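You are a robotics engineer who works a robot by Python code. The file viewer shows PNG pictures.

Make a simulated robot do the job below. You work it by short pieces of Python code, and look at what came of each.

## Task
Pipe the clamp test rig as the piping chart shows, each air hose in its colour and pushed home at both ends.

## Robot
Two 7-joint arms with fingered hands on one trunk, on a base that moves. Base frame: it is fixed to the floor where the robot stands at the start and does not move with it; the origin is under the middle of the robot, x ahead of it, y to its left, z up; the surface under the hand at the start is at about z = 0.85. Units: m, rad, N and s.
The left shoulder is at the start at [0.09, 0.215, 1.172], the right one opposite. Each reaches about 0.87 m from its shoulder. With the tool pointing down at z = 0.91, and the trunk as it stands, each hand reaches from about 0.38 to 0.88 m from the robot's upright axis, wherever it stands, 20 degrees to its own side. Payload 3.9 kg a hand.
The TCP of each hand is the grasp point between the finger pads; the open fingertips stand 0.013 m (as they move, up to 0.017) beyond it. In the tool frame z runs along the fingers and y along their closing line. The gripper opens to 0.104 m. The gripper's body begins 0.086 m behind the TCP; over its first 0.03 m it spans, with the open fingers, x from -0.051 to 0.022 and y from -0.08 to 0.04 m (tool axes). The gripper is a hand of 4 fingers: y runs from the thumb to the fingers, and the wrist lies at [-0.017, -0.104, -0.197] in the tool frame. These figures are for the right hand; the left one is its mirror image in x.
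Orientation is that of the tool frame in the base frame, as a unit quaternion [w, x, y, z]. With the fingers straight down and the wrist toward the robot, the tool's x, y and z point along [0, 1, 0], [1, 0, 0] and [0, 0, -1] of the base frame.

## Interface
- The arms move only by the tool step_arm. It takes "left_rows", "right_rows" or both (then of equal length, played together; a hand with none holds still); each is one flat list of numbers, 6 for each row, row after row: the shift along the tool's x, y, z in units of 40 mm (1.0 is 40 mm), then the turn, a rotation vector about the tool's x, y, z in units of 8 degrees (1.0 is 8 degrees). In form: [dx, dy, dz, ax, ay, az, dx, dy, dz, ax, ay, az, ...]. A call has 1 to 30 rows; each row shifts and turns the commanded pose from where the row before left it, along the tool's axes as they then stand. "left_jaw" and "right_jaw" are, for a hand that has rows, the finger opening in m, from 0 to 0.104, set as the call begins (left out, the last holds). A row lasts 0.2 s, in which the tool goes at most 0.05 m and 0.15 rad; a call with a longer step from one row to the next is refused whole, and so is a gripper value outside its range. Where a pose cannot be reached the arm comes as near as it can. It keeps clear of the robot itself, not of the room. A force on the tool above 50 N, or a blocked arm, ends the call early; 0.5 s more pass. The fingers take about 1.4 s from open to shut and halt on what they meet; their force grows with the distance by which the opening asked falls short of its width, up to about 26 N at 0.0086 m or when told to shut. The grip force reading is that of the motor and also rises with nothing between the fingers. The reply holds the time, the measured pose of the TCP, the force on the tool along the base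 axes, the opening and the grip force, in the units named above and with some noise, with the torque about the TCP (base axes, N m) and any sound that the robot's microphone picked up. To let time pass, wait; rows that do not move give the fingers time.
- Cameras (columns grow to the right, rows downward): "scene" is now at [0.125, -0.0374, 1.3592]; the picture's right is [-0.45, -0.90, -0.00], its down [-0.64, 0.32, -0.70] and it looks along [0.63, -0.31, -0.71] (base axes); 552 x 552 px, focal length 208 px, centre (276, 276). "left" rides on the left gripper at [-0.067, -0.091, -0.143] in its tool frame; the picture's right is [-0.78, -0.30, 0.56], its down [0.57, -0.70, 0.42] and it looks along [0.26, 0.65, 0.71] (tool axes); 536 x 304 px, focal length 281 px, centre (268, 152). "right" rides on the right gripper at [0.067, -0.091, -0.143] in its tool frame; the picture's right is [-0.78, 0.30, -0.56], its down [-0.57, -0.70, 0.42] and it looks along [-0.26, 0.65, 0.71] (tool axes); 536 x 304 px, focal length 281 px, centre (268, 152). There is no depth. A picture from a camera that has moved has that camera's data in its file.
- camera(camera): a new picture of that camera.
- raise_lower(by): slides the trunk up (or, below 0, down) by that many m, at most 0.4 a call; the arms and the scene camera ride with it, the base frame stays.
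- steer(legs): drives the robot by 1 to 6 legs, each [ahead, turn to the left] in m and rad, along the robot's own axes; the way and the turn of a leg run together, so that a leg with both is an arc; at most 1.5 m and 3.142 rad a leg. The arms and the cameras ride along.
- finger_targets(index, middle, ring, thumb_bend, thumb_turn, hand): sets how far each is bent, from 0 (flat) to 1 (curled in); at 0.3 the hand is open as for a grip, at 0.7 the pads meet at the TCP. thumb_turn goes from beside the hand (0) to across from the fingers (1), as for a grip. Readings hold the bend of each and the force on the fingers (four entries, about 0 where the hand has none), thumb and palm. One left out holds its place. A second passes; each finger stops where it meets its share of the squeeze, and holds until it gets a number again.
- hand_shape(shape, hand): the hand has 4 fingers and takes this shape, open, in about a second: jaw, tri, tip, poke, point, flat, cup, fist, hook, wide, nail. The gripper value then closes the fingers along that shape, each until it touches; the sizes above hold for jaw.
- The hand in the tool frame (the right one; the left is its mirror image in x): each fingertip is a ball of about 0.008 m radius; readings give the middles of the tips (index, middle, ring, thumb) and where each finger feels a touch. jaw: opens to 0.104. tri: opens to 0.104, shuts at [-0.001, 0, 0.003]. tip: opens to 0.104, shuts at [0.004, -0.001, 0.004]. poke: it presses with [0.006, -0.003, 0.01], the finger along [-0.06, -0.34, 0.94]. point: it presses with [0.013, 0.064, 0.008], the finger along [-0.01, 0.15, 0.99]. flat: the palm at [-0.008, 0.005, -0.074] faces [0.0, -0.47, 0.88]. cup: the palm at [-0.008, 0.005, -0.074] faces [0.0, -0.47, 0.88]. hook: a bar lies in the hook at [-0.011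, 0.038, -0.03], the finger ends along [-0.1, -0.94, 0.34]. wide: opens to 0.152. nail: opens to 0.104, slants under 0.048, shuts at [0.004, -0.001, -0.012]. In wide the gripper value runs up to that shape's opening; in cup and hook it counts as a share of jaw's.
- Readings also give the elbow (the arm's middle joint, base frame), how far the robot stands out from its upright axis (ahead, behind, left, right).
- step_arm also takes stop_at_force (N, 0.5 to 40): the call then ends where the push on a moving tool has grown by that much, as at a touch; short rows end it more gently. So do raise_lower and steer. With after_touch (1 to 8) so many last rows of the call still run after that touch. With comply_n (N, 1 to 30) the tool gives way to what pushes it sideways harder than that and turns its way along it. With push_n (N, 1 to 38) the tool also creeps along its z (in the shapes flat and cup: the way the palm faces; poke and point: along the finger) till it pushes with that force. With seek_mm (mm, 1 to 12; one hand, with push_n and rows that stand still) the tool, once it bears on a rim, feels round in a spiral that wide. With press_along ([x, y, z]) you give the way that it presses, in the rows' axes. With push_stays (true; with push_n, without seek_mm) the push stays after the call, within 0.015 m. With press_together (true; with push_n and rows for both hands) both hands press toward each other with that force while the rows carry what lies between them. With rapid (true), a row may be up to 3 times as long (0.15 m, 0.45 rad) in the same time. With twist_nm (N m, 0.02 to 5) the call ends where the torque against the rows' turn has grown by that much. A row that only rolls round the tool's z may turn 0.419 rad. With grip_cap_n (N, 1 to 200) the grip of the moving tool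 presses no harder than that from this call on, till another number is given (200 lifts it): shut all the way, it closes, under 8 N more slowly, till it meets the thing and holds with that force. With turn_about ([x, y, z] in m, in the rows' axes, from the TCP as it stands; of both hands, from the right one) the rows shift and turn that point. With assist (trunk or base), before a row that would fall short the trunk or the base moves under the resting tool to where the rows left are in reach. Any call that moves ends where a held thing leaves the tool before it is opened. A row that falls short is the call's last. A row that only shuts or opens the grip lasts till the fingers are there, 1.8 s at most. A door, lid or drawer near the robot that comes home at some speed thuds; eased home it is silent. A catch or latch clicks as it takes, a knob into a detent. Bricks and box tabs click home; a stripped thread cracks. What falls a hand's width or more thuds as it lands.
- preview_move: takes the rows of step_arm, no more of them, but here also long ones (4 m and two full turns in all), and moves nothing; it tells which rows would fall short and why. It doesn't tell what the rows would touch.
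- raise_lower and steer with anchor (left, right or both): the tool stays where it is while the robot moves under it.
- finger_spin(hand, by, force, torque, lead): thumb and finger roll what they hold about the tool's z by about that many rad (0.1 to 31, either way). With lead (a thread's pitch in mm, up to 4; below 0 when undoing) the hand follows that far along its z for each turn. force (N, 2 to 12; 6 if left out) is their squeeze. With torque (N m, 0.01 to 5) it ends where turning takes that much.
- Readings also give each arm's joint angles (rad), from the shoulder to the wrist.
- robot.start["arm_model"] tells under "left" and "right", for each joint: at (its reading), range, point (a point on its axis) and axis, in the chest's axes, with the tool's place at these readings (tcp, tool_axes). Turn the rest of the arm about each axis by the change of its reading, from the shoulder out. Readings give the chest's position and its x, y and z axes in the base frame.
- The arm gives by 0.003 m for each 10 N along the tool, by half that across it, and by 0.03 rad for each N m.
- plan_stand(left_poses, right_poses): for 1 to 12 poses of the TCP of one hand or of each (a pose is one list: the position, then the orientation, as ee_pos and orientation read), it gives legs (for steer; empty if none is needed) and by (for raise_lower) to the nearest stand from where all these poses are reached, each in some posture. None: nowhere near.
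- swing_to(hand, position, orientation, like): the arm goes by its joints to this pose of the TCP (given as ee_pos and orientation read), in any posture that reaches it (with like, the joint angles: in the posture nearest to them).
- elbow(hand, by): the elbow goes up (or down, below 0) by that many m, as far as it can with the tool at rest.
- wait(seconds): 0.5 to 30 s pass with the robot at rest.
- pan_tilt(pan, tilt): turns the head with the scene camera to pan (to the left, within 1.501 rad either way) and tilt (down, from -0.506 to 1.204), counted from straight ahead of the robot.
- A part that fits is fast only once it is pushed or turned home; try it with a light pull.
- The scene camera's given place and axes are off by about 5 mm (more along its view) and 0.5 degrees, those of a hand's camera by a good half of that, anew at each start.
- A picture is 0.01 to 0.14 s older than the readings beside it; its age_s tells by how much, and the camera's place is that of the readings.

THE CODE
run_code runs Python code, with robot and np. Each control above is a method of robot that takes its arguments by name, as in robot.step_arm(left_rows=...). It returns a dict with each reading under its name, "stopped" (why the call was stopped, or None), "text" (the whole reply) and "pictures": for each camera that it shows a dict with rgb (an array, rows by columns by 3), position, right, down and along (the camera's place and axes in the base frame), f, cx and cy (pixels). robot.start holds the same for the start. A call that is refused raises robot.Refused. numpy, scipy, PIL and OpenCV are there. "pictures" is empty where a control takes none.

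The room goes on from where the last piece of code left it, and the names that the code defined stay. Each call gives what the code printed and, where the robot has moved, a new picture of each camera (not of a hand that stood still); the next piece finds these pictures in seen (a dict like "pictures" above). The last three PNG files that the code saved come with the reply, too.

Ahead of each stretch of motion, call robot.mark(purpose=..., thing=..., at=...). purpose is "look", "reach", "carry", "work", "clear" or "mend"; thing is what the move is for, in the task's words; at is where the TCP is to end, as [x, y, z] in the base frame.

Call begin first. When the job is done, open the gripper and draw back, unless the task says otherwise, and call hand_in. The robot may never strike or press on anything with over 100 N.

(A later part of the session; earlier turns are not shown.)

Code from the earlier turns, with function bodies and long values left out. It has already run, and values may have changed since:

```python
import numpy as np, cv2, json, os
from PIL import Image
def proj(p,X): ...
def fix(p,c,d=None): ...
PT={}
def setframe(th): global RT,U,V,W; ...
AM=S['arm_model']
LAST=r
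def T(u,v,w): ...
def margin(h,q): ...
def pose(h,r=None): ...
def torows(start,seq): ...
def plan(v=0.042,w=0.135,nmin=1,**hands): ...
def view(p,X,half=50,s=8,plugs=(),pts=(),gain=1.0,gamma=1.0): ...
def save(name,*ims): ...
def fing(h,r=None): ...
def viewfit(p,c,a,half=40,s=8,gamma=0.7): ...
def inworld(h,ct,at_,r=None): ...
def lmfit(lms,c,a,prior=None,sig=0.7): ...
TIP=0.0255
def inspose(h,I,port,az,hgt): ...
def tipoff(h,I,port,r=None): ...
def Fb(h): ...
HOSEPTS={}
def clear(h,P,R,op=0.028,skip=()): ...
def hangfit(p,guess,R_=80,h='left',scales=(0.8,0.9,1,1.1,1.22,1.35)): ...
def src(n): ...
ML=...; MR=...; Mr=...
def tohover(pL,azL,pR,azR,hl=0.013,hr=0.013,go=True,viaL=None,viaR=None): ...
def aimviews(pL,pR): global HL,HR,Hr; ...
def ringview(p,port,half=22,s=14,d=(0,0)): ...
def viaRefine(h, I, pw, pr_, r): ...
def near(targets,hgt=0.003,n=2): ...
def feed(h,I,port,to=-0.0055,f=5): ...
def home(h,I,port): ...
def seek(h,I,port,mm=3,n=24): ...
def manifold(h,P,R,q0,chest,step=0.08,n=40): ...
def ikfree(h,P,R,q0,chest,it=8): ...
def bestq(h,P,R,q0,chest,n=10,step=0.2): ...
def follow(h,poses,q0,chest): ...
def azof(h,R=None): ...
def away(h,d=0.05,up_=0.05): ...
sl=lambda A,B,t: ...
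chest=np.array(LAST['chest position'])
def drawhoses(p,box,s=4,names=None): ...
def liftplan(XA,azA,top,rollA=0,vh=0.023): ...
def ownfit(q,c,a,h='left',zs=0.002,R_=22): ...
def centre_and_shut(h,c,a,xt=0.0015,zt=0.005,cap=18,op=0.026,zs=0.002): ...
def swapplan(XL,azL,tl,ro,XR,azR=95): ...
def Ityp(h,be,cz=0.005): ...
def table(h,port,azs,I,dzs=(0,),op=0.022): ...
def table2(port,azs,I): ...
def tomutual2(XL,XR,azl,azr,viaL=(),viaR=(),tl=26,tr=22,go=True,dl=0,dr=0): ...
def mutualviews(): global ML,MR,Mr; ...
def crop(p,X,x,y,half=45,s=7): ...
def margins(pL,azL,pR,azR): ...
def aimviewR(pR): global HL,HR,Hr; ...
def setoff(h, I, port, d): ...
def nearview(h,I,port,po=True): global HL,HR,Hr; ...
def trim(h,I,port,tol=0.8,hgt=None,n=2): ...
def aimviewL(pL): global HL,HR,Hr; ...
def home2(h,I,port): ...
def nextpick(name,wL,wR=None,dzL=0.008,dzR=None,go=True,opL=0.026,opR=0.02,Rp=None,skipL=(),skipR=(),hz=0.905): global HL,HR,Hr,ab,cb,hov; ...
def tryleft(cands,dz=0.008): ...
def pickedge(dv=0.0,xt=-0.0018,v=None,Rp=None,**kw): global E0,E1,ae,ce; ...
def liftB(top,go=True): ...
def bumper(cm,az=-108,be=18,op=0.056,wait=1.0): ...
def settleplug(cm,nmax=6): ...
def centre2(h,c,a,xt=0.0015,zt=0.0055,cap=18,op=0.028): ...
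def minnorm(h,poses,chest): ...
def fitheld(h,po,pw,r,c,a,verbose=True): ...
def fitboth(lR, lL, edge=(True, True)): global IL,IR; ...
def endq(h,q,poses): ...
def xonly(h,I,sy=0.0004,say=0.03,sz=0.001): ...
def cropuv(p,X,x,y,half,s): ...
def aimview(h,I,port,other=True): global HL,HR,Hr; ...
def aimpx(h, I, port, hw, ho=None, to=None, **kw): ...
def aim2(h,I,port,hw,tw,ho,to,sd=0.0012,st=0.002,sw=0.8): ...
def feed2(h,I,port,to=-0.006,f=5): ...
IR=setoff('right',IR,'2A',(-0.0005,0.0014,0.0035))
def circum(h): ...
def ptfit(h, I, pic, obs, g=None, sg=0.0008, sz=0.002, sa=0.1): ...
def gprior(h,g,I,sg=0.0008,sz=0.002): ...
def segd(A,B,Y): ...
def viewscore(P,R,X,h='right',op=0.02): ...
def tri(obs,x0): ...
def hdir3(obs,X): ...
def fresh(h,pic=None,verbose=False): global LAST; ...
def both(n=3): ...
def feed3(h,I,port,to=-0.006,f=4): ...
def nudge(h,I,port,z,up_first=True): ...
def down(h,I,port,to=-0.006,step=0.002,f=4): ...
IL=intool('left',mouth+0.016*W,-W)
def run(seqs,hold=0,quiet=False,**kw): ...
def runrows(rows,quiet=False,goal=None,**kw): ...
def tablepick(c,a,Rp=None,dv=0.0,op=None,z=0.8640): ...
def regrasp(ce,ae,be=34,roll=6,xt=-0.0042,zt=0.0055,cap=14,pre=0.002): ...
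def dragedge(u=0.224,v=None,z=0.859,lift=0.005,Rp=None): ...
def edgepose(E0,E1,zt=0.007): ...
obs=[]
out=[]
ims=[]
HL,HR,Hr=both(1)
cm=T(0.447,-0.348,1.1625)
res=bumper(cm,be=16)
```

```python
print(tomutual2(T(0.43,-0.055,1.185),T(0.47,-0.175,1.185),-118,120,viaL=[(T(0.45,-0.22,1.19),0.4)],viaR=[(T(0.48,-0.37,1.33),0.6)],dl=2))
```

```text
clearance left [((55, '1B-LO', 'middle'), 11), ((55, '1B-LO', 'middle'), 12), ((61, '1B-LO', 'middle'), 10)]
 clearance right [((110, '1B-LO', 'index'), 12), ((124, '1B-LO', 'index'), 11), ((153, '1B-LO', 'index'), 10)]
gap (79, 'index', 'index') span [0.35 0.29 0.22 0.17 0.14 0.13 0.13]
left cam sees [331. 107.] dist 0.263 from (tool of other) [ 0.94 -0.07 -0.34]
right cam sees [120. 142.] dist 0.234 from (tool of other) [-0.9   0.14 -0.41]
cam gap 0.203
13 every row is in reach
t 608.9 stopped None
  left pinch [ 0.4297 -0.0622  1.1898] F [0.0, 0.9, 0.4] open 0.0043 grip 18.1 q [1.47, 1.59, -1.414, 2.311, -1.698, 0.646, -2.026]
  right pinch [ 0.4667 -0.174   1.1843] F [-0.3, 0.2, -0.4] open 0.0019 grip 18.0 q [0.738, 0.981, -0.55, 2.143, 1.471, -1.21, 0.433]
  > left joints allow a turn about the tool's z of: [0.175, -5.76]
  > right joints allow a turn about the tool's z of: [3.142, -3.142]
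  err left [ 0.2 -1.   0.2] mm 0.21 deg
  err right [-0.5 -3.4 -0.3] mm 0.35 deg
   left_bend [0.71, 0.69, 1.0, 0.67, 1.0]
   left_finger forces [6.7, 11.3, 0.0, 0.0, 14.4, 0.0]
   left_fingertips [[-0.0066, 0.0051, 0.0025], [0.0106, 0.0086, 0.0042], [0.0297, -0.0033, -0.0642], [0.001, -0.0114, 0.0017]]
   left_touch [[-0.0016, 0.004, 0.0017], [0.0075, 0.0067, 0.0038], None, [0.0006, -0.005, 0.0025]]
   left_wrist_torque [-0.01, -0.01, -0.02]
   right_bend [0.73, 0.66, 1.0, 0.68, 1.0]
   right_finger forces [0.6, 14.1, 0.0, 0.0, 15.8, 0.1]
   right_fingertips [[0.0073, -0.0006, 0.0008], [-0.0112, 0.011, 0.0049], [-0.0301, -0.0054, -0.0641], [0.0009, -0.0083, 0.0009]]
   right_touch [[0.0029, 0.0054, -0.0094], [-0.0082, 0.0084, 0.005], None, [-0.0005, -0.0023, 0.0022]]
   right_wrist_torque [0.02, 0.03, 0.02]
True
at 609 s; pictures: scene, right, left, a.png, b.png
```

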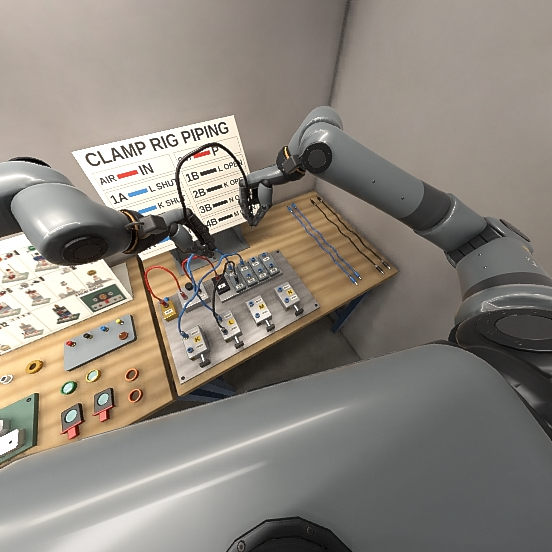

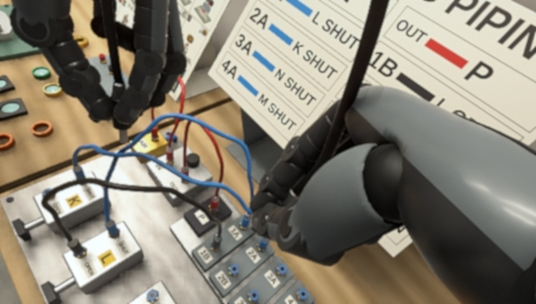

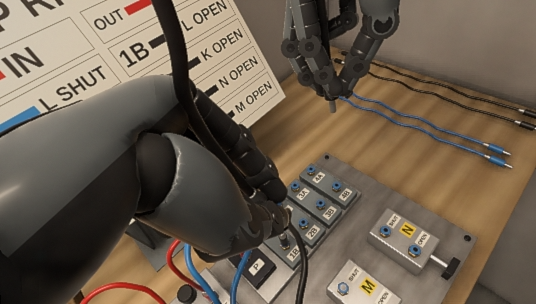

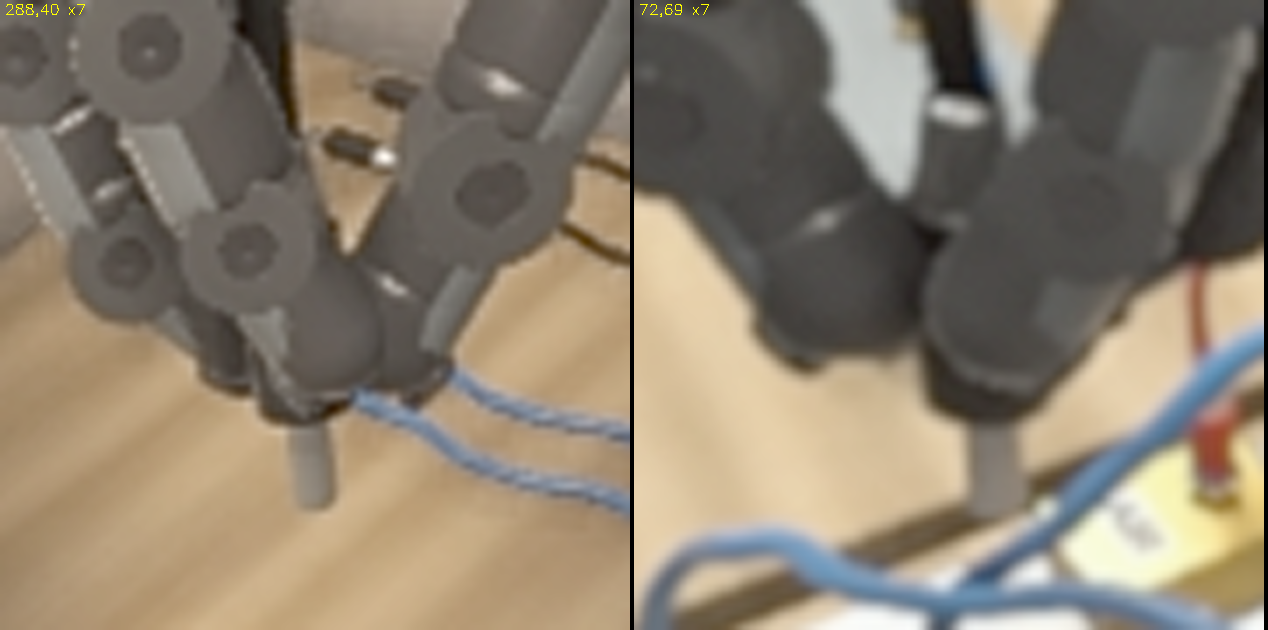

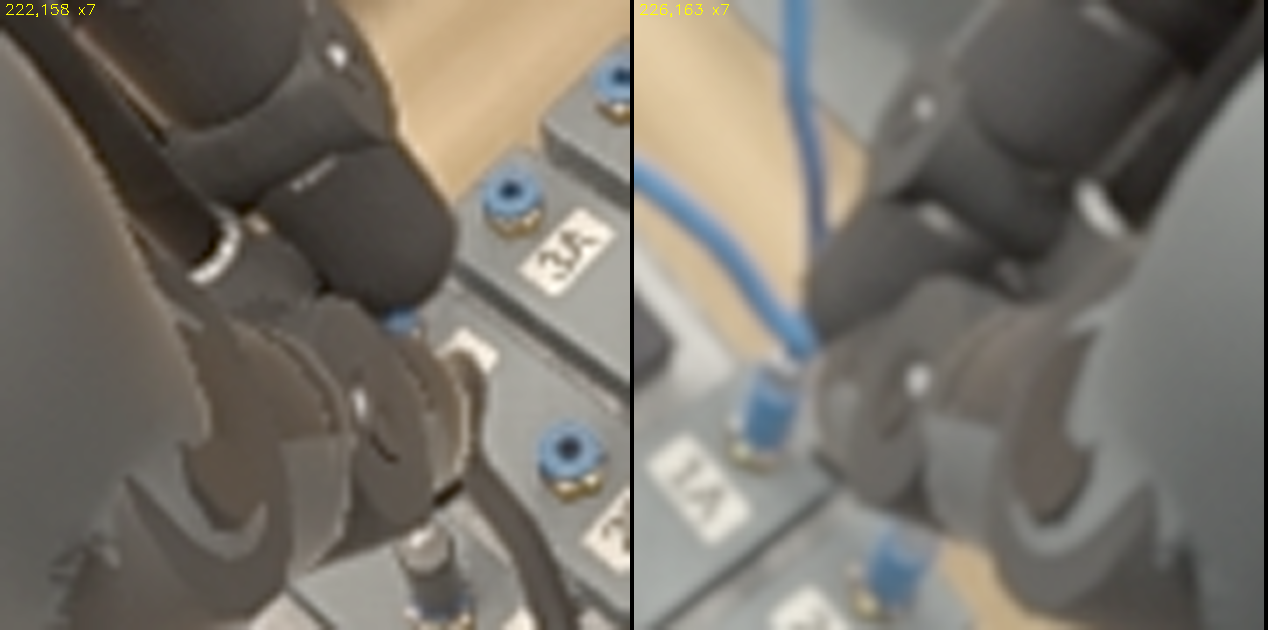

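```python
fitboth(((315,497),(272,140),None,(1122,192)),((997,505),(957,98),(955,228),(205,240)))
print(circum('left'),circum('right'))
```

```text
lm res [-0.1 -0.6 -2.  -1.1 -1.   1.7  0.6  0.5  0.5 -0.7  0.1 -0.4  1.   0.3]
right lm (array([-0.0016,  0.0042,  0.003 ]), array([ 0.0435, -0.1953,  0.9798])) tip [-0.0005 -0.0008  0.028 ]
fit n 49 rms 0.72 sd mm [0.4 0.4 0.5] deg [0.8 1. ] off [[0.3, 0.3, 0.0], [0.2, -0.3, -0.0]]
right (array([-0.0009,  0.0037,  0.0037]), array([ 0.0605, -0.1835,  0.9812])) tip [ 0.0006 -0.001   0.0287]
lm res [-0.1 -0.1 -1.3  3.3 -1.2 -1.1  0.3  0.5  0.1 -0.   0.2 -0.3  0.2  0.6 -1.8]
left lm (array([0.0036, 0.0016, 0.0036]), array([ 0.1721, -0.0453,  0.984 ])) tip [0.008  0.0004 0.0286]
fit n 44 rms 0.56 sd mm [0.3 0.4 0.5] deg [0.7 0.5] off [[0.2, -0.3, -0.2], [0.2, 0.1, 0.0]]
left (array([0.004 , 0.002 , 0.0033]), array([ 0.1592, -0.0592,  0.9855])) tip [0.0081 0.0005 0.0284]
(array([0.0043, 0.0007, 0.0027]), np.float64(0.006799596042396068)) (array([-0.0035,  0.0036, -0.0007]), np.float64(0.006668009451205284))
at 609 s; pictures: a.png, b.png
```

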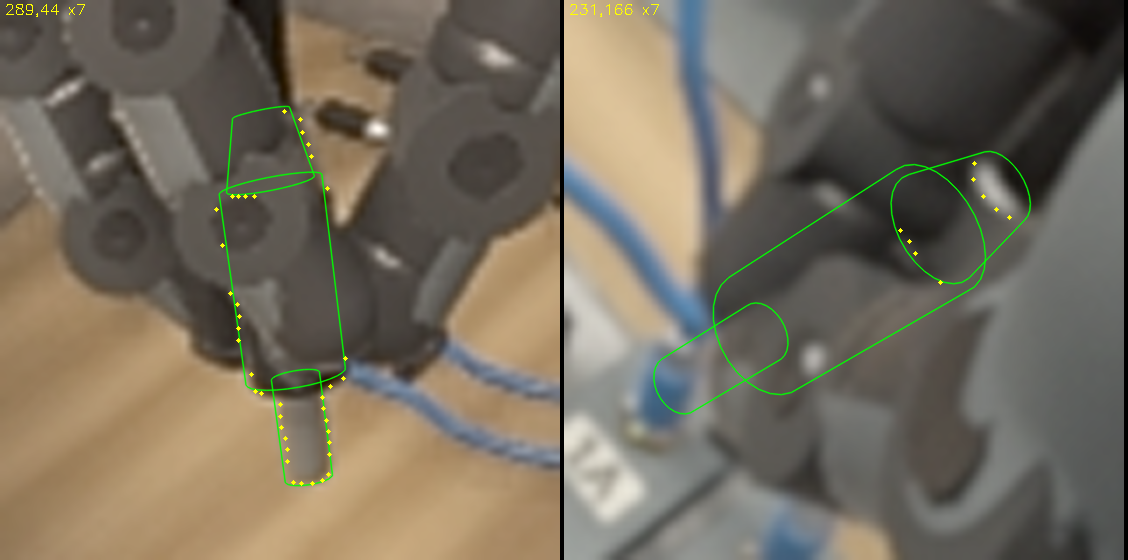

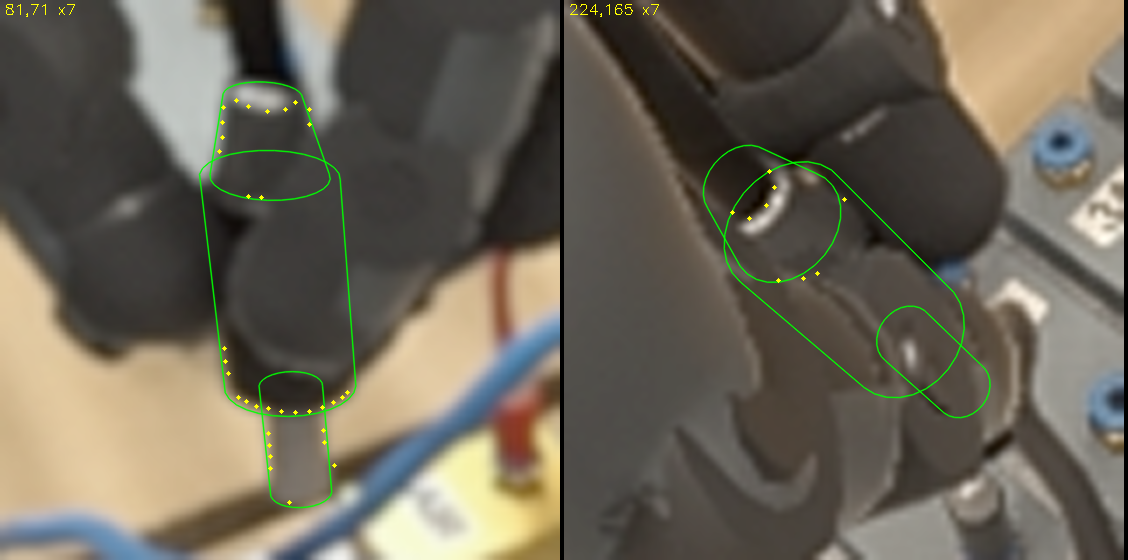

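```python
for az in(95,105,115,125): print('R',az,clear('right',*inspose('right',IR,'2B',az,-0.014),0.024,skip=('2B',)))
for az in(-105,-115,-125,-135): print('L',az,clear('left',*inspose('left',IL,'KO',az,-0.014),0.024,skip=('KO',)))
print(LAST['left_elbow'])
for azl in(-110,-120,-130):
    print(azl);tohover('KO',azl,'2B',112,go=False)
save('a.png',drawhoses(MR,np.array([0,100,330,304])))
```

```text
R 95 [(8, 'manifold', 'thumb'), (16, '1B-LO', 'palm'), (21, '2A', 'middle')]
R 105 [(8, 'manifold', 'thumb'), (17, '1B-LO', 'palm'), (20, '1B', 'index')]
R 115 [(8, 'manifold', 'thumb'), (15, '1B', 'index'), (17, '1B-LO', 'index')]
R 125 [(8, 'manifold', 'thumb'), (12, '1B', 'index'), (14, '1B-LO', 'index')]
L -105 [(3, 'KS', 'middle'), (3, '2A-KS', 'middle'), (12, 'K', 'thumb')]
L -115 [(2, '2A-KS', 'middle'), (2, 'KS', 'middle'), (12, 'K', 'thumb')]
L -125 [(4, '2A-KS', 'middle'), (4, 'KS', 'middle'), (12, 'K', 'thumb')]
L -135 [(7, '2A-KS', 'middle'), (8, 'KS', 'middle'), (12, 'K', 'thumb')]
[0.1994, 0.4776, 1.4386]
-110
left home clearance [(2, '2A-KS', 'middle'), (2, 'KS', 'middle'), (12, 'K', 'thumb')]
right home clearance [(8, 'manifold', 'thumb'), (17, '1B', 'index'), (17, '1B-LO', 'palm')]
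 clearance left [((11, '2A-KS', 'middle'), 11), ((14, '1B-LO', 'index'), 3), ((14, '2A-KS', 'middle'), 10)]
 clearance right [((16, '2A-KS', 'index'), 9), ((19, '2A-KS', 'middle'), 10), ((20, '2A-KS', 'index'), 8)]
gap (88, 'index', 'index') right port in left cam [365.  -8.] left port in right cam [-663. -226.]
12 rows: left hand would fall short: row 7, 8, 9 (row 7: joint 4 at its end (1 is at the shoulder); short by 0.023 m and 0.035 rad; another posture of the arm reaches the last pose; with assist the robot looks for a place from which the rows are in reach)
left fingertips at the last pose, as now bent (base frame): [[0.318, 0.189, 0.954], [0.324, 0.206, 0.951], [0.309, 0.237, 1.014], [0.302, 0.197, 0.953]]
right fingertips at the last pose, as now bent (base frame): [[0.523, -0.01, 0.947], [0.544, -0.017, 0.947], [0.53, -0.046, 1.013], [0.522, -0.019, 0.945]]
-120
left home clearance [(2, '2A-KS', 'middle'), (3, 'KS', 'middle'), (12, 'K', 'thumb')]
right home clearance [(8, 'manifold', 'thumb'), (17, '1B', 'index'), (17, '1B-LO', 'palm')]
 clearance left [((10, '2A-KS', 'middle'), 11), ((13, '2A-KS', 'middle'), 10), ((14, '1B-LO', 'index'), 3)]
 clearance right [((16, '2A-KS', 'index'), 9), ((19, '2A-KS', 'middle'), 10), ((20, '2A-KS', 'index'), 8)]
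gap (88, 'index', 'index') right port in left cam [324.   5.] left port in right cam [-663. -226.]
12 rows: every row is in reach
left fingertips at the last pose, as now bent (base frame): [[0.316, 0.189, 0.954], [0.324, 0.205, 0.951], [0.316, 0.237, 1.014], [0.302, 0.2, 0.953]]
right fingertips at the last pose, as now bent (base frame): [[0.523, -0.01, 0.947], [0.544, -0.017, 0.947], [0.53, -0.046, 1.013], [0.522, -0.019, 0.945]]
-130
left home clearance [(5, '2A-KS', 'middle'), (6, 'KS', 'middle'), (12, 'K', 'thumb')]
right home clearance [(8, 'manifold', 'thumb'), (17, '1B', 'index'), (17, '1B-LO', 'palm')]
 clearance left [((10, '2A-KS', 'middle'), 11), ((13, '2A-KS', 'middle'), 10), ((14, '1B-LO', 'index'), 3)]
 clearance right [((16, '2A-KS', 'index'), 9), ((19, '2A-KS', 'middle'), 10), ((20, '2A-KS', 'index'), 8)]
gap (88, 'index', 'index') right port in left cam [287.  20.] left port in right cam [-663. -226.]
12 rows: every row is in reach
left fingertips at the last pose, as now bent (base frame): [[0.314, 0.189, 0.954], [0.325, 0.203, 0.951], [0.322, 0.237, 1.014], [0.302, 0.202, 0.953]]
right fingertips at the last pose, as now bent (base frame): [[0.523, -0.01, 0.947], [0.544, -0.017, 0.947], [0.53, -0.046, 1.013], [0.522, -0.019, 0.945]]
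at 609 s; pictures: scene, a.png
```

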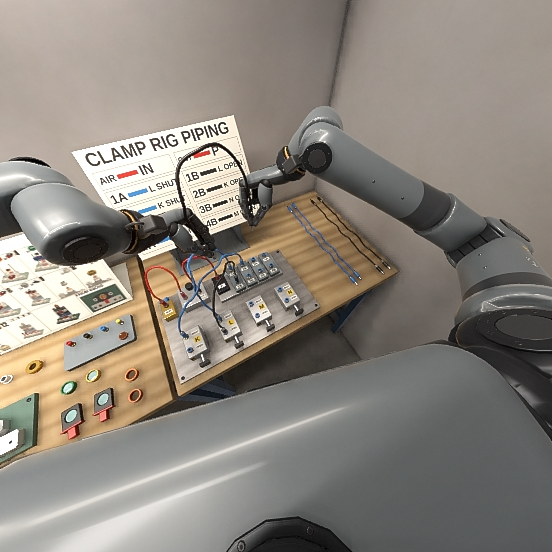

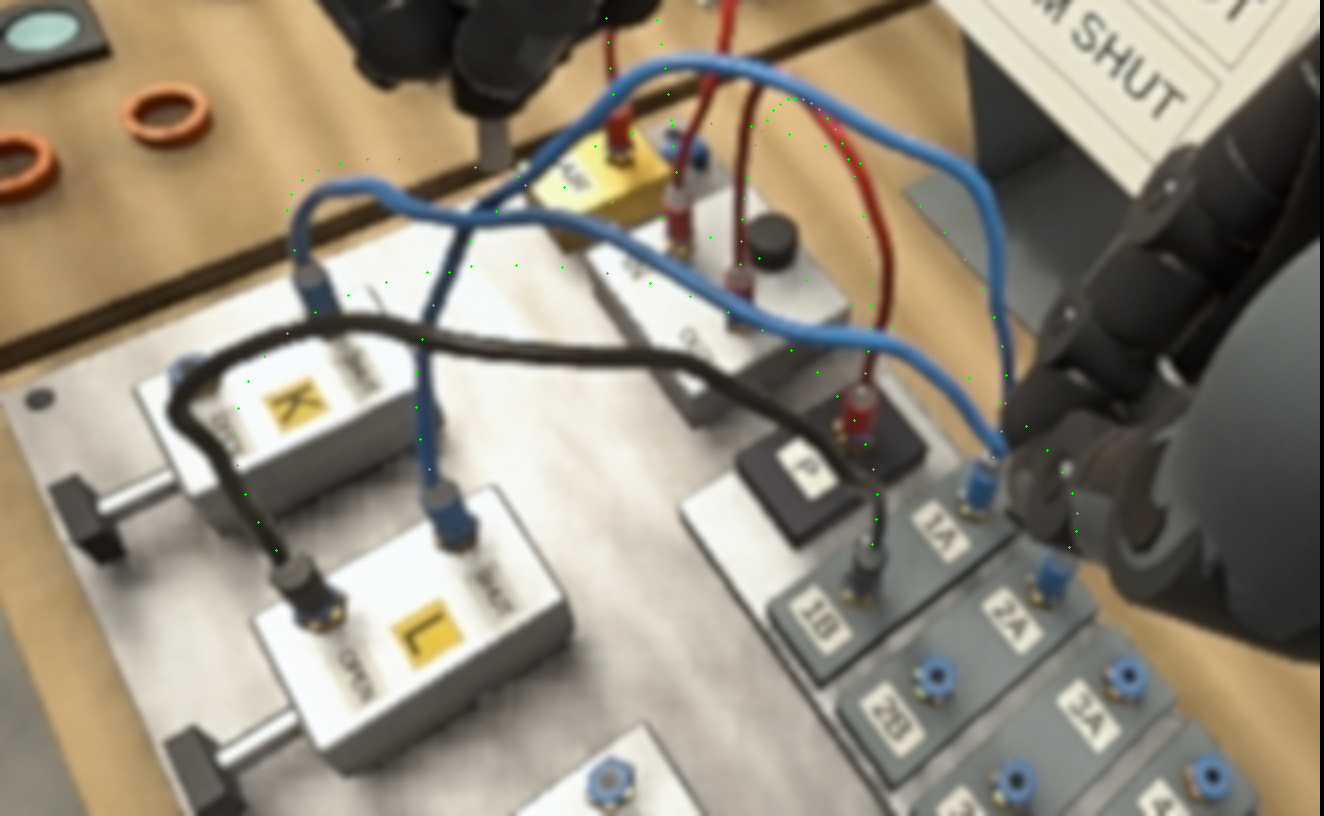

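```python
for azl in(-120,-128,-135):
    pl=inspose('left',IL,'KO',azl,0.013);R0=pose('left')[1]
    viaL=[(T(0.385,0.075,1.15),sl(R0,pl[1],0.5))]
    s=plan(left=viaL+[(pl[0]+0.035*W,pl[1]),pl,inspose('left',IL,'KO',azl,-0.024)],v=0.032)['left']
    r=robot.preview_move(left_rows=torows(pose('left'),s));print(azl,r['text'].split('\n')[0][:200])
    qs=follow('left',s,LAST['left_joint angles'],chest);print([None if q is None else round(float(margin('left',q)),2) for q in qs],qs[-1].round(2))
print(np.array(AM['left']['range']).round(2).tolist())
```

```text
-120 every row is in reach
[0.2, 0.16, 0.11, 0.08, -0.0, -0.03, -0.04, -0.02, -0.09, -0.19, -0.23, -0.26, -0.25, -0.26] [-1.41  2.8   0.17  2.17 -0.8  -0.89 -3.24]
-128 every row is in reach
[0.2, 0.17, 0.12, 0.09, 0.01, -0.02, 0.01, 0.0, 0.01, 0.08, 0.15, 0.22, 0.26, 0.29] [-0.41  1.36 -0.39  2.22 -2.41  0.4  -2.67]
-135 every row is in reach
[0.2, 0.17, 0.13, 0.1, 0.02, -0.07, 0.01, 0.04, 0.08, 0.08, 0.05, -0.07, -0.02, 0.12] [ 0.33  1.62 -1.14  2.28 -2.75  0.27 -2.12]
[[-1.15, 2.97], [-0.4, 2.57], [-2.57, 2.57], [0.03, 2.51], [-2.86, 2.86], [-2.01, 2.01], [-3.0, 3.0]]
at 609 s; pictures: scene
```

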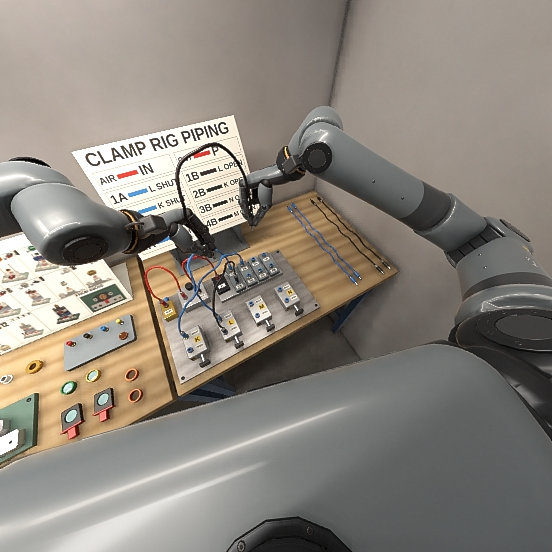

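```python
azl=-128;pl=inspose('left',IL,'KO',azl,0.013);R0=pose('left')[1]
for via in([(0.42,0.04,1.15,0.3),(0.385,0.095,1.06,0.7)],[(0.425,0.05,1.14,0.3),(0.375,0.10,1.05,0.7)],[(0.41,0.04,1.15,0.2),(0.375,0.09,1.06,0.5)]):
    viaL=[(T(*v[:3]),sl(R0,pl[1],v[3])) for v in via]
    s=plan(left=viaL+[(pl[0]+0.035*W,pl[1]),pl,inspose('left',IL,'KO',azl,-0.024)],v=0.032)['left']
    r=robot.preview_move(left_rows=torows(pose('left'),s));print(r['text'].split('\n')[0][:200])
    qs=follow('left',s,LAST['left_joint angles'],chest);print([None if q is None else round(float(margin('left',q)),2) for q in qs],qs[-1].round(2))
    print([clear('left',P,R,0.008,('KO',))[0][0] for P,R in s])
    print('tip',[round(min(np.linalg.norm(H-(P+R@(IL[0]+IL[1]*TIP)),axis=1).min() for H in HOSEPTS.values())*1e3) for P,R in s])
```

```text
every row is in reach
[0.21, 0.19, 0.17, 0.17, 0.2, 0.18, 0.17, 0.16, 0.14, 0.06, -0.23, -0.42, -0.52, -0.57] [-1.72  2.36  0.86  2.32 -3.42  0.55 -1.06]
[51, 50, 50, 58, 59, 54, 41, 30, 23, 21, 18, 9, 7, 3]
tip [41, 37, 46, 58, 67, 52, 41, 35, 35, 41, 46, 53, 66, 73]
every row is in reach
[0.21, 0.2, 0.19, 0.19, 0.21, 0.2, 0.17, 0.16, 0.14, 0.07, -0.22, -0.42, -0.52, -0.57] [-1.72  2.36  0.86  2.32 -3.42  0.55 -1.06]
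[51, 49, 48, 53, 58, 54, 41, 33, 27, 22, 18, 9, 7, 3]
tip [40, 36, 45, 53, 63, 50, 42, 39, 39, 42, 46, 53, 65, 73]
every row is in reach
[0.21, 0.18, 0.16, 0.15, 0.18, 0.17, 0.15, 0.15, 0.13, 0.05, -0.23, -0.42, -0.52, -0.57] [-1.72  2.36  0.86  2.32 -3.42  0.55 -1.06]
[51, 49, 49, 57, 63, 58, 45, 35, 27, 22, 18, 9, 7, 3]
tip [41, 37, 44, 60, 69, 60, 50, 44, 42, 44, 46, 53, 66, 73]
at 609 s; pictures: scene
```

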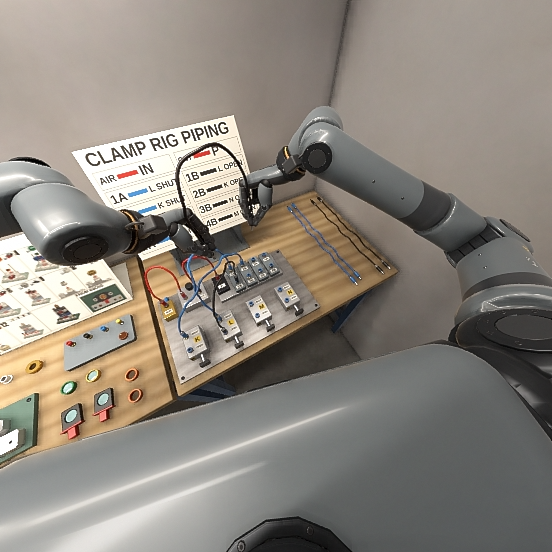

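```python
via=[(0.425,0.05,1.14,0.3),(0.375,0.10,1.05,0.7)]
for azl in(-120,-128):
    pl=inspose('left',IL,'KO',azl,0.013);viaL=[(T(*v[:3]),sl(R0,pl[1],v[3])) for v in via]
    s=plan(left=viaL+[(pl[0]+0.035*W,pl[1]),pl,inspose('left',IL,'KO',azl,-0.024)],v=0.016)['left']
    q=np.array(LAST['left_joint angles'])
    for i,(P,R) in enumerate(s):
        q,e=ikfree('left',P,R,q,chest,12)
        if i%3==2 or i==len(s)-1: print(azl,q.round(2),round(float(margin('left',q)),2))
```

```text
-120 [ 1.42  1.69 -1.45  2.34 -1.68  0.59 -2.14] 0.18
-120 [ 1.35  1.84 -1.5   2.38 -1.64  0.5  -2.32] 0.13
-120 [ 1.28  1.96 -1.57  2.42 -1.63  0.41 -2.48] 0.1
-120 [ 1.21  1.99 -1.62  2.47 -1.89  0.36 -2.35] 0.04
-120 [ 1.16  2.   -1.67  2.53 -2.26  0.34 -2.08] -0.02
-120 [ 1.11  1.89 -1.74  2.59 -2.78  0.47 -1.67] -0.07
-120 [ 0.99  1.73 -1.77  2.55 -3.1   0.6  -1.46] -0.23
-120 [ 0.89  1.59 -1.77  2.45 -3.26  0.64 -1.35] -0.4
-120 [ 0.88  1.58 -1.77  2.44 -3.28  0.64 -1.34] -0.42
-128 [ 1.42  1.69 -1.45  2.33 -1.67  0.58 -2.17] 0.18
-128 [ 1.34  1.84 -1.51  2.37 -1.59  0.49 -2.4 ] 0.14
-128 [ 1.26  1.96 -1.58  2.4  -1.53  0.39 -2.64] 0.12
-128 [ 1.19  1.99 -1.64  2.44 -1.7   0.31 -2.61] 0.08
-128 [ 1.13  2.   -1.69  2.47 -2.    0.25 -2.45] 0.05
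-128 [ 1.11  1.91 -1.75  2.52 -2.6   0.32 -1.96] -0.0
-128 [ 0.99  1.76 -1.75  2.5  -3.01  0.43 -1.64] -0.14
-128 [ 0.87  1.63 -1.73  2.41 -3.21  0.48 -1.5 ] -0.34
-128 [ 0.86  1.61 -1.72  2.4  -3.23  0.48 -1.49] -0.37
at 609 s; pictures: none, as the robot has not moved
```

```python
azl=-128;pl=inspose('left',IL,'KO',azl,0.013);viaL=[(T(*v[:3]),sl(R0,pl[1],v[3])) for v in via]
pr=inspose('right',IR,'2B',112,0.013);R0r=pose('right')[1]
if tohover('KO',azl,'2B',112,hl=0.012,hr=0.010,viaL=viaL,viaR=[(T(0.50,-0.175,1.06),sl(R0r,pr[1],0.6))]):
    aimview('right',IR,'2B')
```

```text
left home clearance [(5, '2A-KS', 'middle'), (5, 'KS', 'middle'), (12, 'K', 'thumb')]
right home clearance [(8, 'manifold', 'thumb'), (17, '1B', 'index'), (17, '1B-LO', 'palm')]
 clearance left [((10, '2A-KS', 'middle'), 12), ((12, '2A-KS', 'middle'), 11), ((18, '2A-KS', 'middle'), 10)]
 clearance right [((17, '2A-KS', 'index'), 10), ((19, '2A-KS', 'index'), 9), ((19, '2A-KS', 'middle'), 11)]
gap (92, 'index', 'index') right port in left cam [294.  16.] left port in right cam [-677. -240.]
13 rows: every row is in reach
left fingertips at the last pose, as now bent (base frame): [[0.314, 0.189, 0.953], [0.325, 0.203, 0.95], [0.321, 0.237, 1.013], [0.302, 0.202, 0.952]]
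right fingertips at the last pose, as now bent (base frame): [[0.523, -0.01, 0.944], [0.544, -0.017, 0.944], [0.53, -0.046, 1.01], [0.522, -0.019, 0.942]]
t 613.6 stopped None
  left pinch [0.3492 0.1053 0.9528] F [0.3, 0.1, -0.7] open 0.0034 grip 17.9 q [-0.557, 1.389, -0.178, 2.323, -2.306, 0.452, -2.721]
  right pinch [ 0.5038 -0.1478  0.942 ] F [-1.0, 0.2, -0.5] open 0.0019 grip 17.9 q [0.398, 0.665, -1.019, 1.899, 0.148, -0.82, 0.653]
  > left joints allow a turn about the tool's z of: [0.175, -0.524]
  > right joints allow a turn about the tool's z of: [1.571, -4.014]
  err left [0.8 1.4 1.6] mm 0.22 deg
  err right [ 0.8  2.2 -1.4] mm 0.56 deg
   left_bend [0.71, 0.68, 1.0, 0.67, 1.0]
   left_finger forces [7.8, 12.4, 0.0, 0.0, 15.0, 0.1]
   left_fingertips [[-0.0072, 0.0034, 0.0038], [0.0106, 0.0086, 0.0042], [0.0297, -0.0033, -0.0642], [-0.0003, -0.0097, 0.0028]]
   left_touch [[-0.0021, 0.0033, 0.0022], [0.0079, 0.0066, 0.0034], None, [0.002, -0.0054, 0.0018]]
   left_wrist_torque [-0.01, 0.02, -0.02]
   right_bend [0.73, 0.66, 1.0, 0.68, 1.0]
   right_finger forces [0.3, 13.6, 0.0, 0.1, 15.6, 0.0]
   right_fingertips [[0.0073, -0.0006, 0.0008], [-0.0112, 0.011, 0.0049], [-0.0301, -0.0054, -0.0641], [0.0009, -0.0083, 0.0009]]
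   right_touch [None, [-0.0078, 0.0086, 0.0053], None, [0.0, -0.0026, 0.0018]]
   right_wrist_torque [0.02, -0.04, -0.01]
tipoff [1.  2.  8.6]
at 614 s; pictures: scene, right, left, a.png, b.png
```

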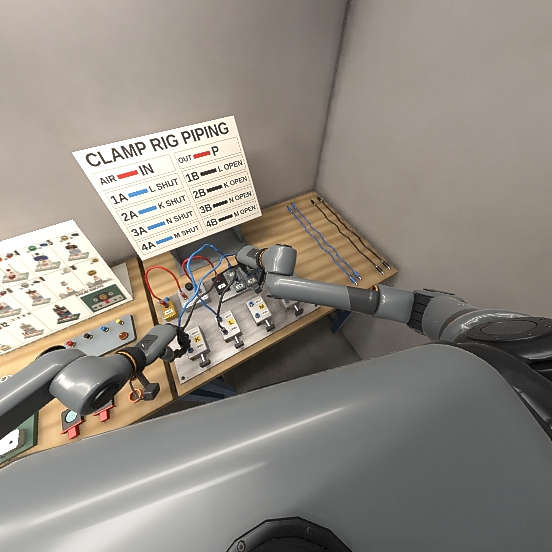

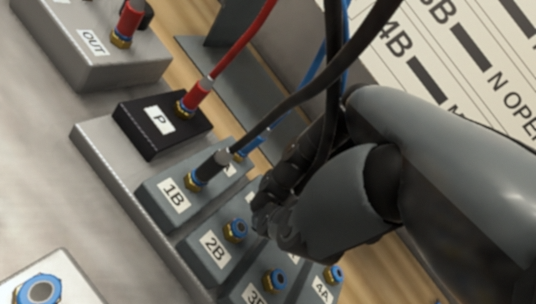

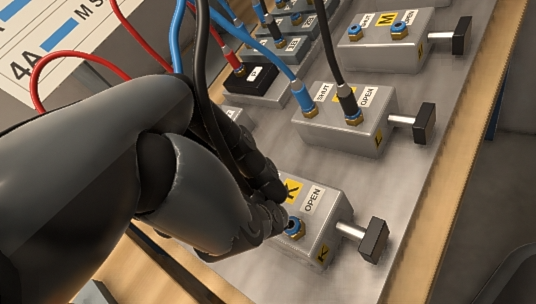

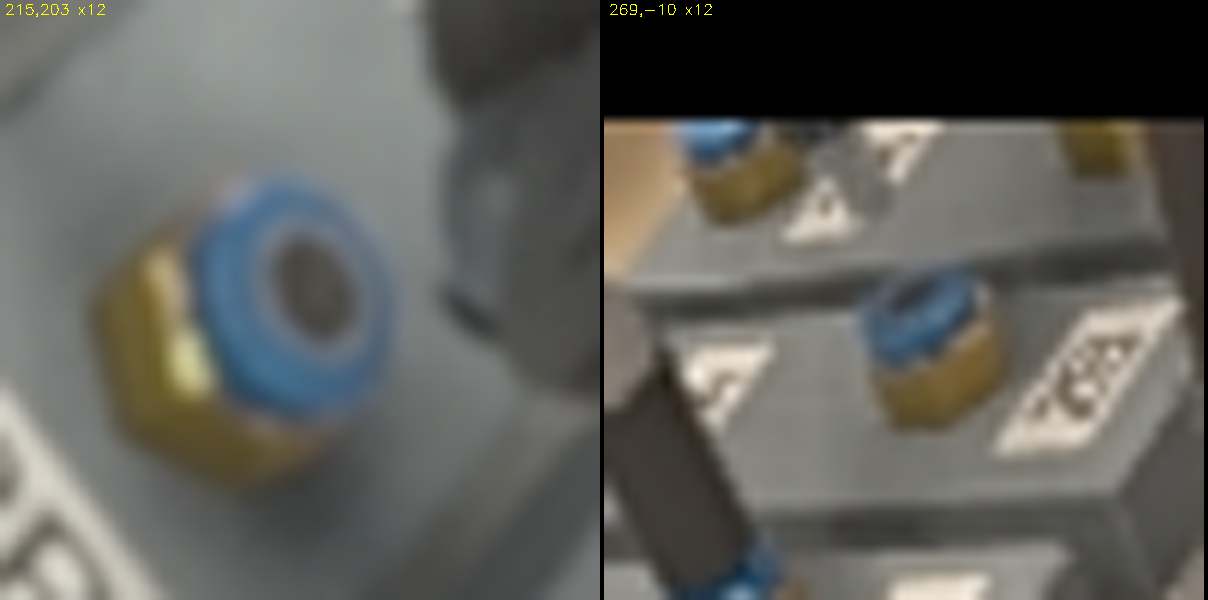

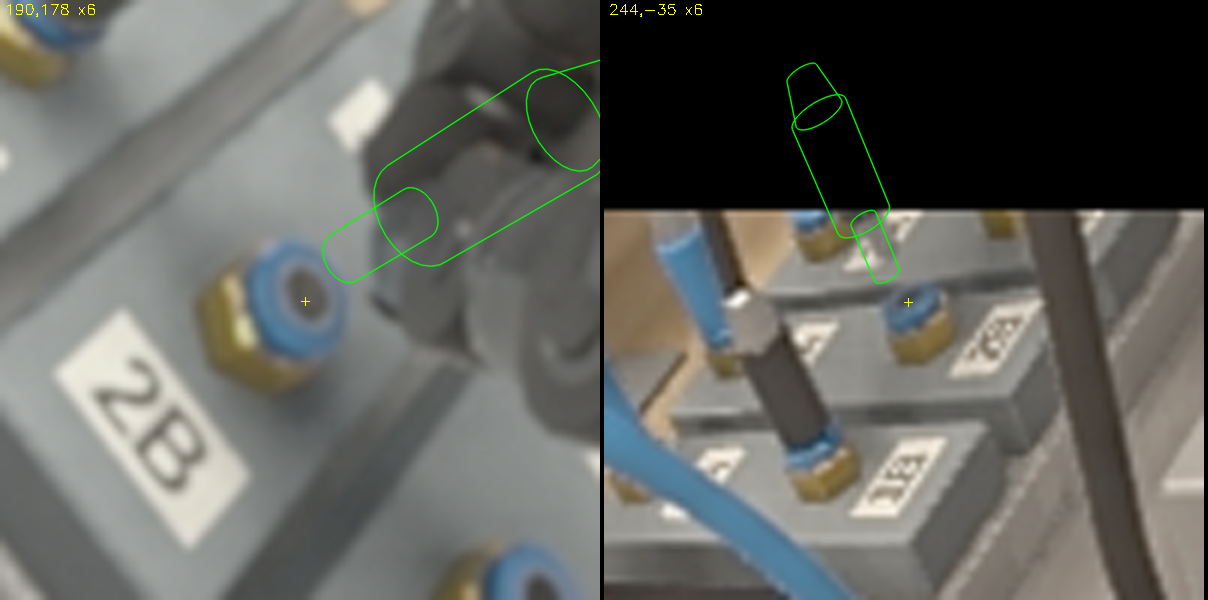

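```python
cr,ar=inworld('right',*IR);cl,al=inworld('left',*IL)
save('a.png',view(HR,cr,45,8,gamma=0.4),view(HR,cr,45,8,[(cr,ar)],gamma=0.4))
save('b.png',view(HL,cl,45,8,gamma=0.4),view(HL,cl,45,8,[(cl,al)],pts=[PT['KO']],gamma=0.4))
save('c.png',view(HL,PT['2B']+0.01*W,18,25,gamma=0.8))
```

```text
at 614 s; pictures: a.png, b.png, c.png
```

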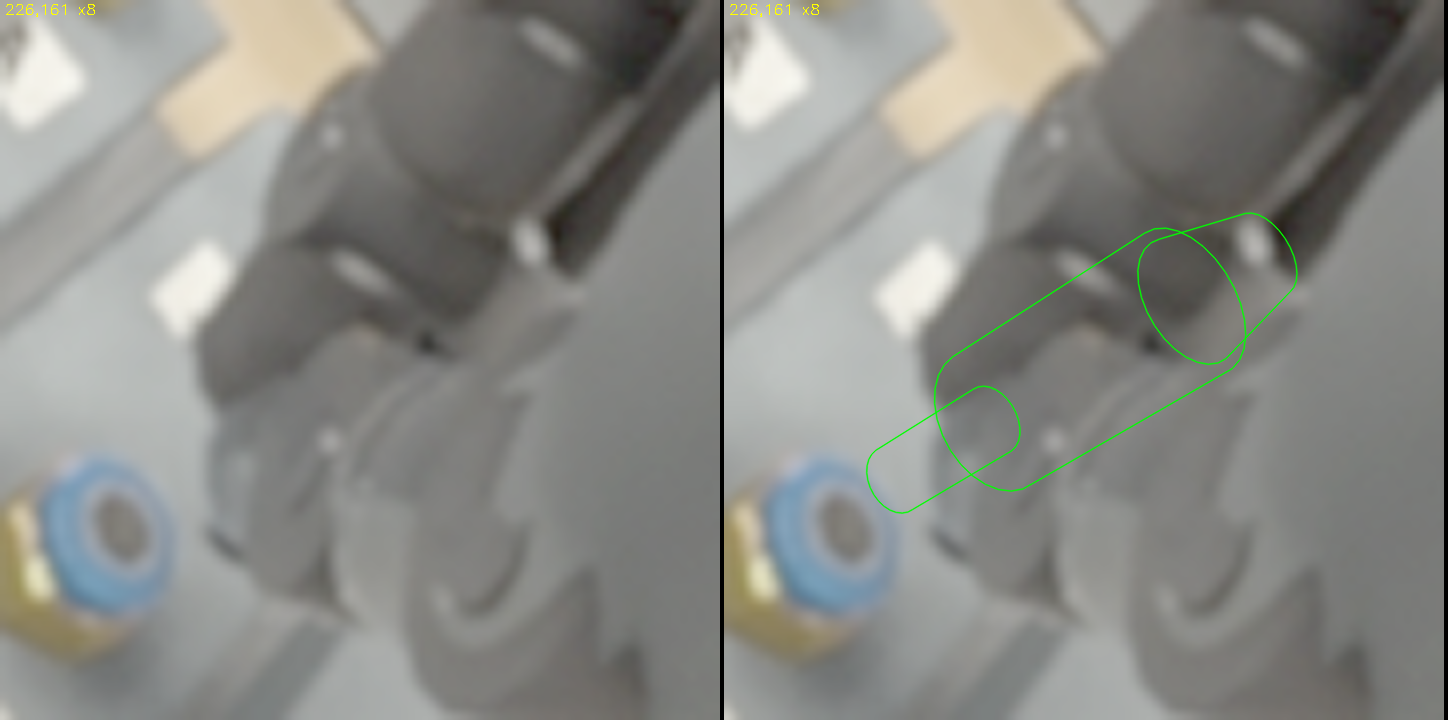

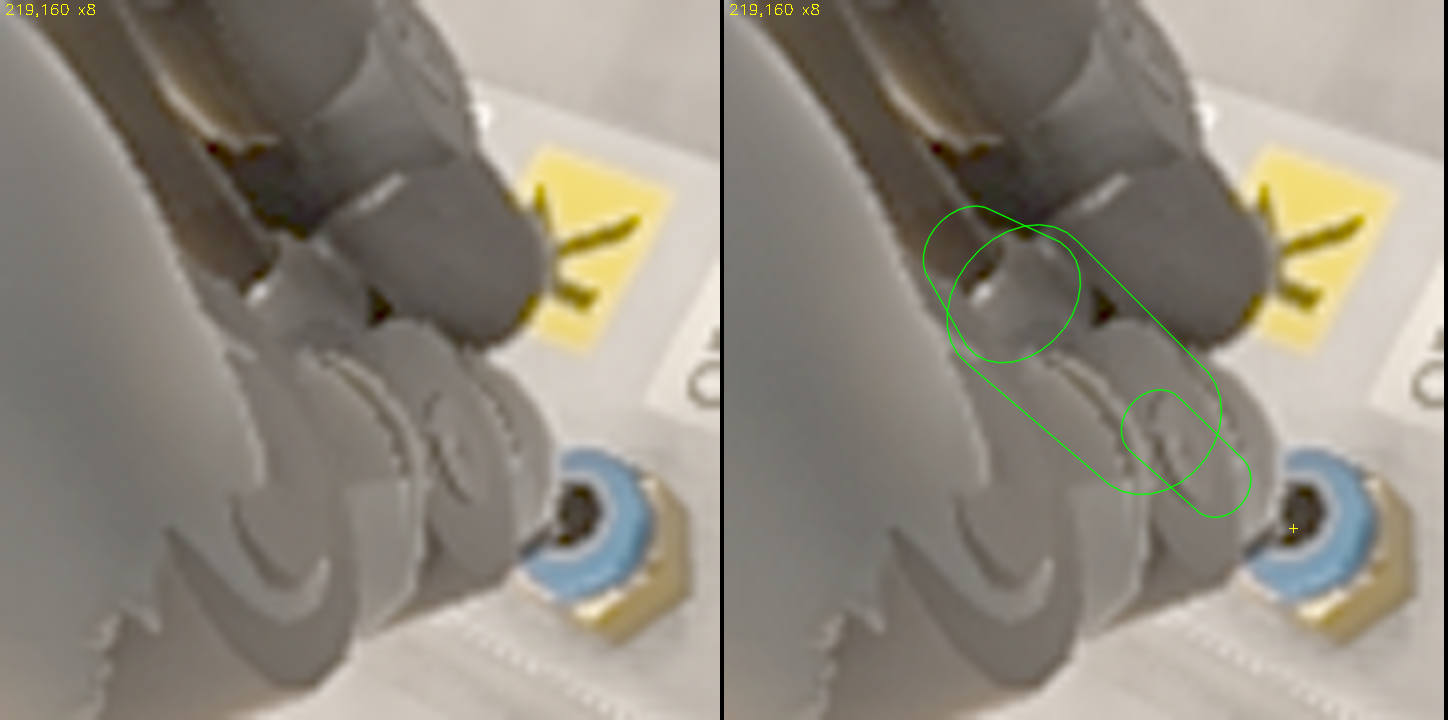

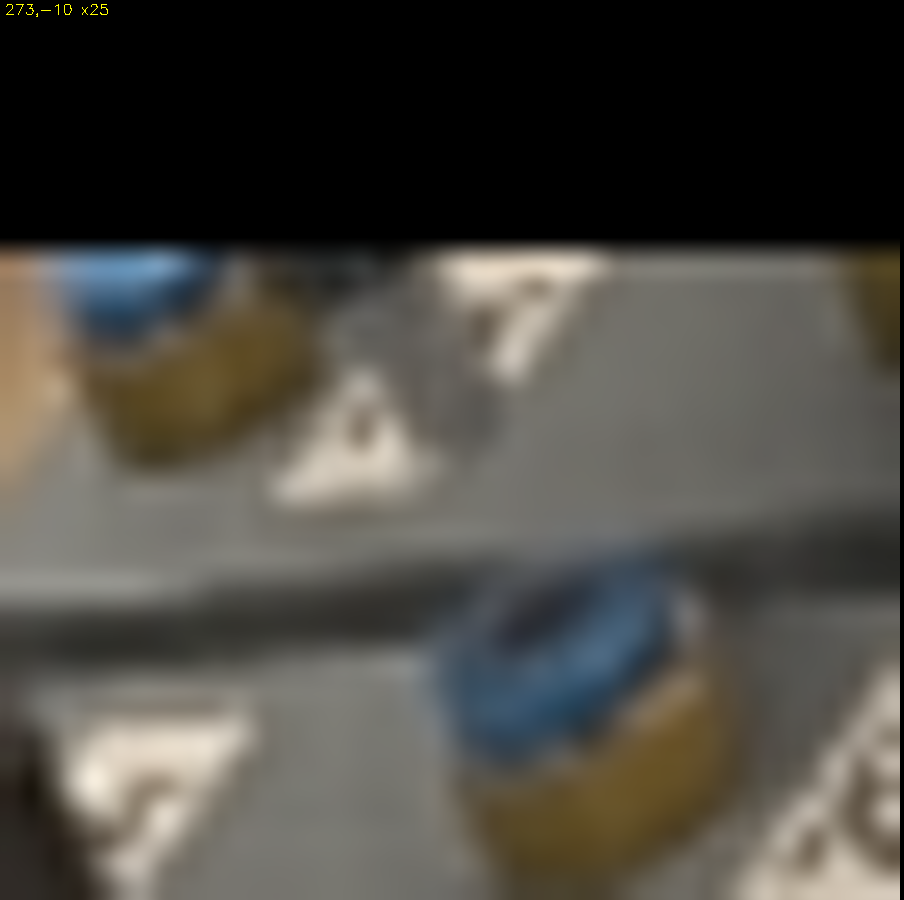

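```python
def totool(p,h,r):
    P,R=pose(h,r);q=dict(p);q['position']=R.T@(p['position']-P)
    for k in('right','down','along'): q[k]=R.T@p[k]
    return q
tML,tMR,tHL,tHR=totool(ML,'right',Mr),totool(MR,'right',Mr),totool(HL,'right',Hr),totool(HR,'right',Hr)
for q in(tML,tHL): d=q['position']-[0,0,0.028];print((d/np.linalg.norm(d)).round(2),np.linalg.norm(d).round(3))
off=np.array([273+545/25,-10+612/25])-proj(HL,PT['2B']);print('left cam off at 2B',off)
offR=np.array([215+315/12,203+288/12])-proj(HR,PT['2B']);print('right cam off',offR)
tipnow=np.array([273+455/25,-10+420/25])
lm=[(tML,0.025,(288+315/7,40+497/7)),(tHL,0.025,tipnow-off),(tML,-0.0205,(288+272/7,40+140/7)),(tHR,-0.0205,(226+560/8,161+243/8))]
tm,tt=np.array([-0.008,0.0085,0.005]),np.array([-0.0003,-0.0025,0.002])
def dist(c,a,X): d=X-c;return np.linalg.norm(d-a*(d@a))
pri_=lambda c,a:[(dist(c,a,tm)-0.0062)/0.001,(dist(c,a,tt)-0.0062)/0.001]
c,a=IR
for i in range(4): c,a=lmfit(lm,c,a,prior=pri_)
print(c,a,c+a*TIP);I4=(c,a);print(tipoff('right',I4,'2B'))
cr,ar=inworld('right',*I4);save('a.png',view(HR,cr,45,8,[(cr,ar)],gamma=0.4),view(HL,PT['2B']+0.01*W,18,20,[(cr,ar)],gamma=0.8))
```

```text
[ 0.93 -0.07 -0.35] 0.264
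[ 0.82 -0.23 -0.53] 0.428
left cam off at 2B [ 0.0548 -0.9422]
right cam off [ 0.4099 -1.3259]
lm res [ 0.3 -1.5 -0.1  1.2 -1.6 -0.9 -1.   1.4 -0.5  0.1 -0.1  0.1  0.1  0.7  1. ]
lm res [ 0.3 -1.5 -0.1  1.1 -1.6 -0.9 -1.   1.4 -0.   0.   0.   0.   0.   0.7  1. ]
lm res [ 0.3 -1.5 -0.1  1.1 -1.6 -0.9 -1.   1.4 -0.   0.   0.   0.   0.   0.7  1. ]
lm res [ 0.3 -1.5 -0.1  1.1 -1.6 -0.9 -1.   1.4 -0.   0.   0.   0.   0.   0.7  1. ]
[-0.0029  0.0041  0.0032] [ 0.0014 -0.1907  0.9816] [-0.0029 -0.0007  0.0283]
[ 2.3 -1.2  9.3]
at 614 s; pictures: a.png
```

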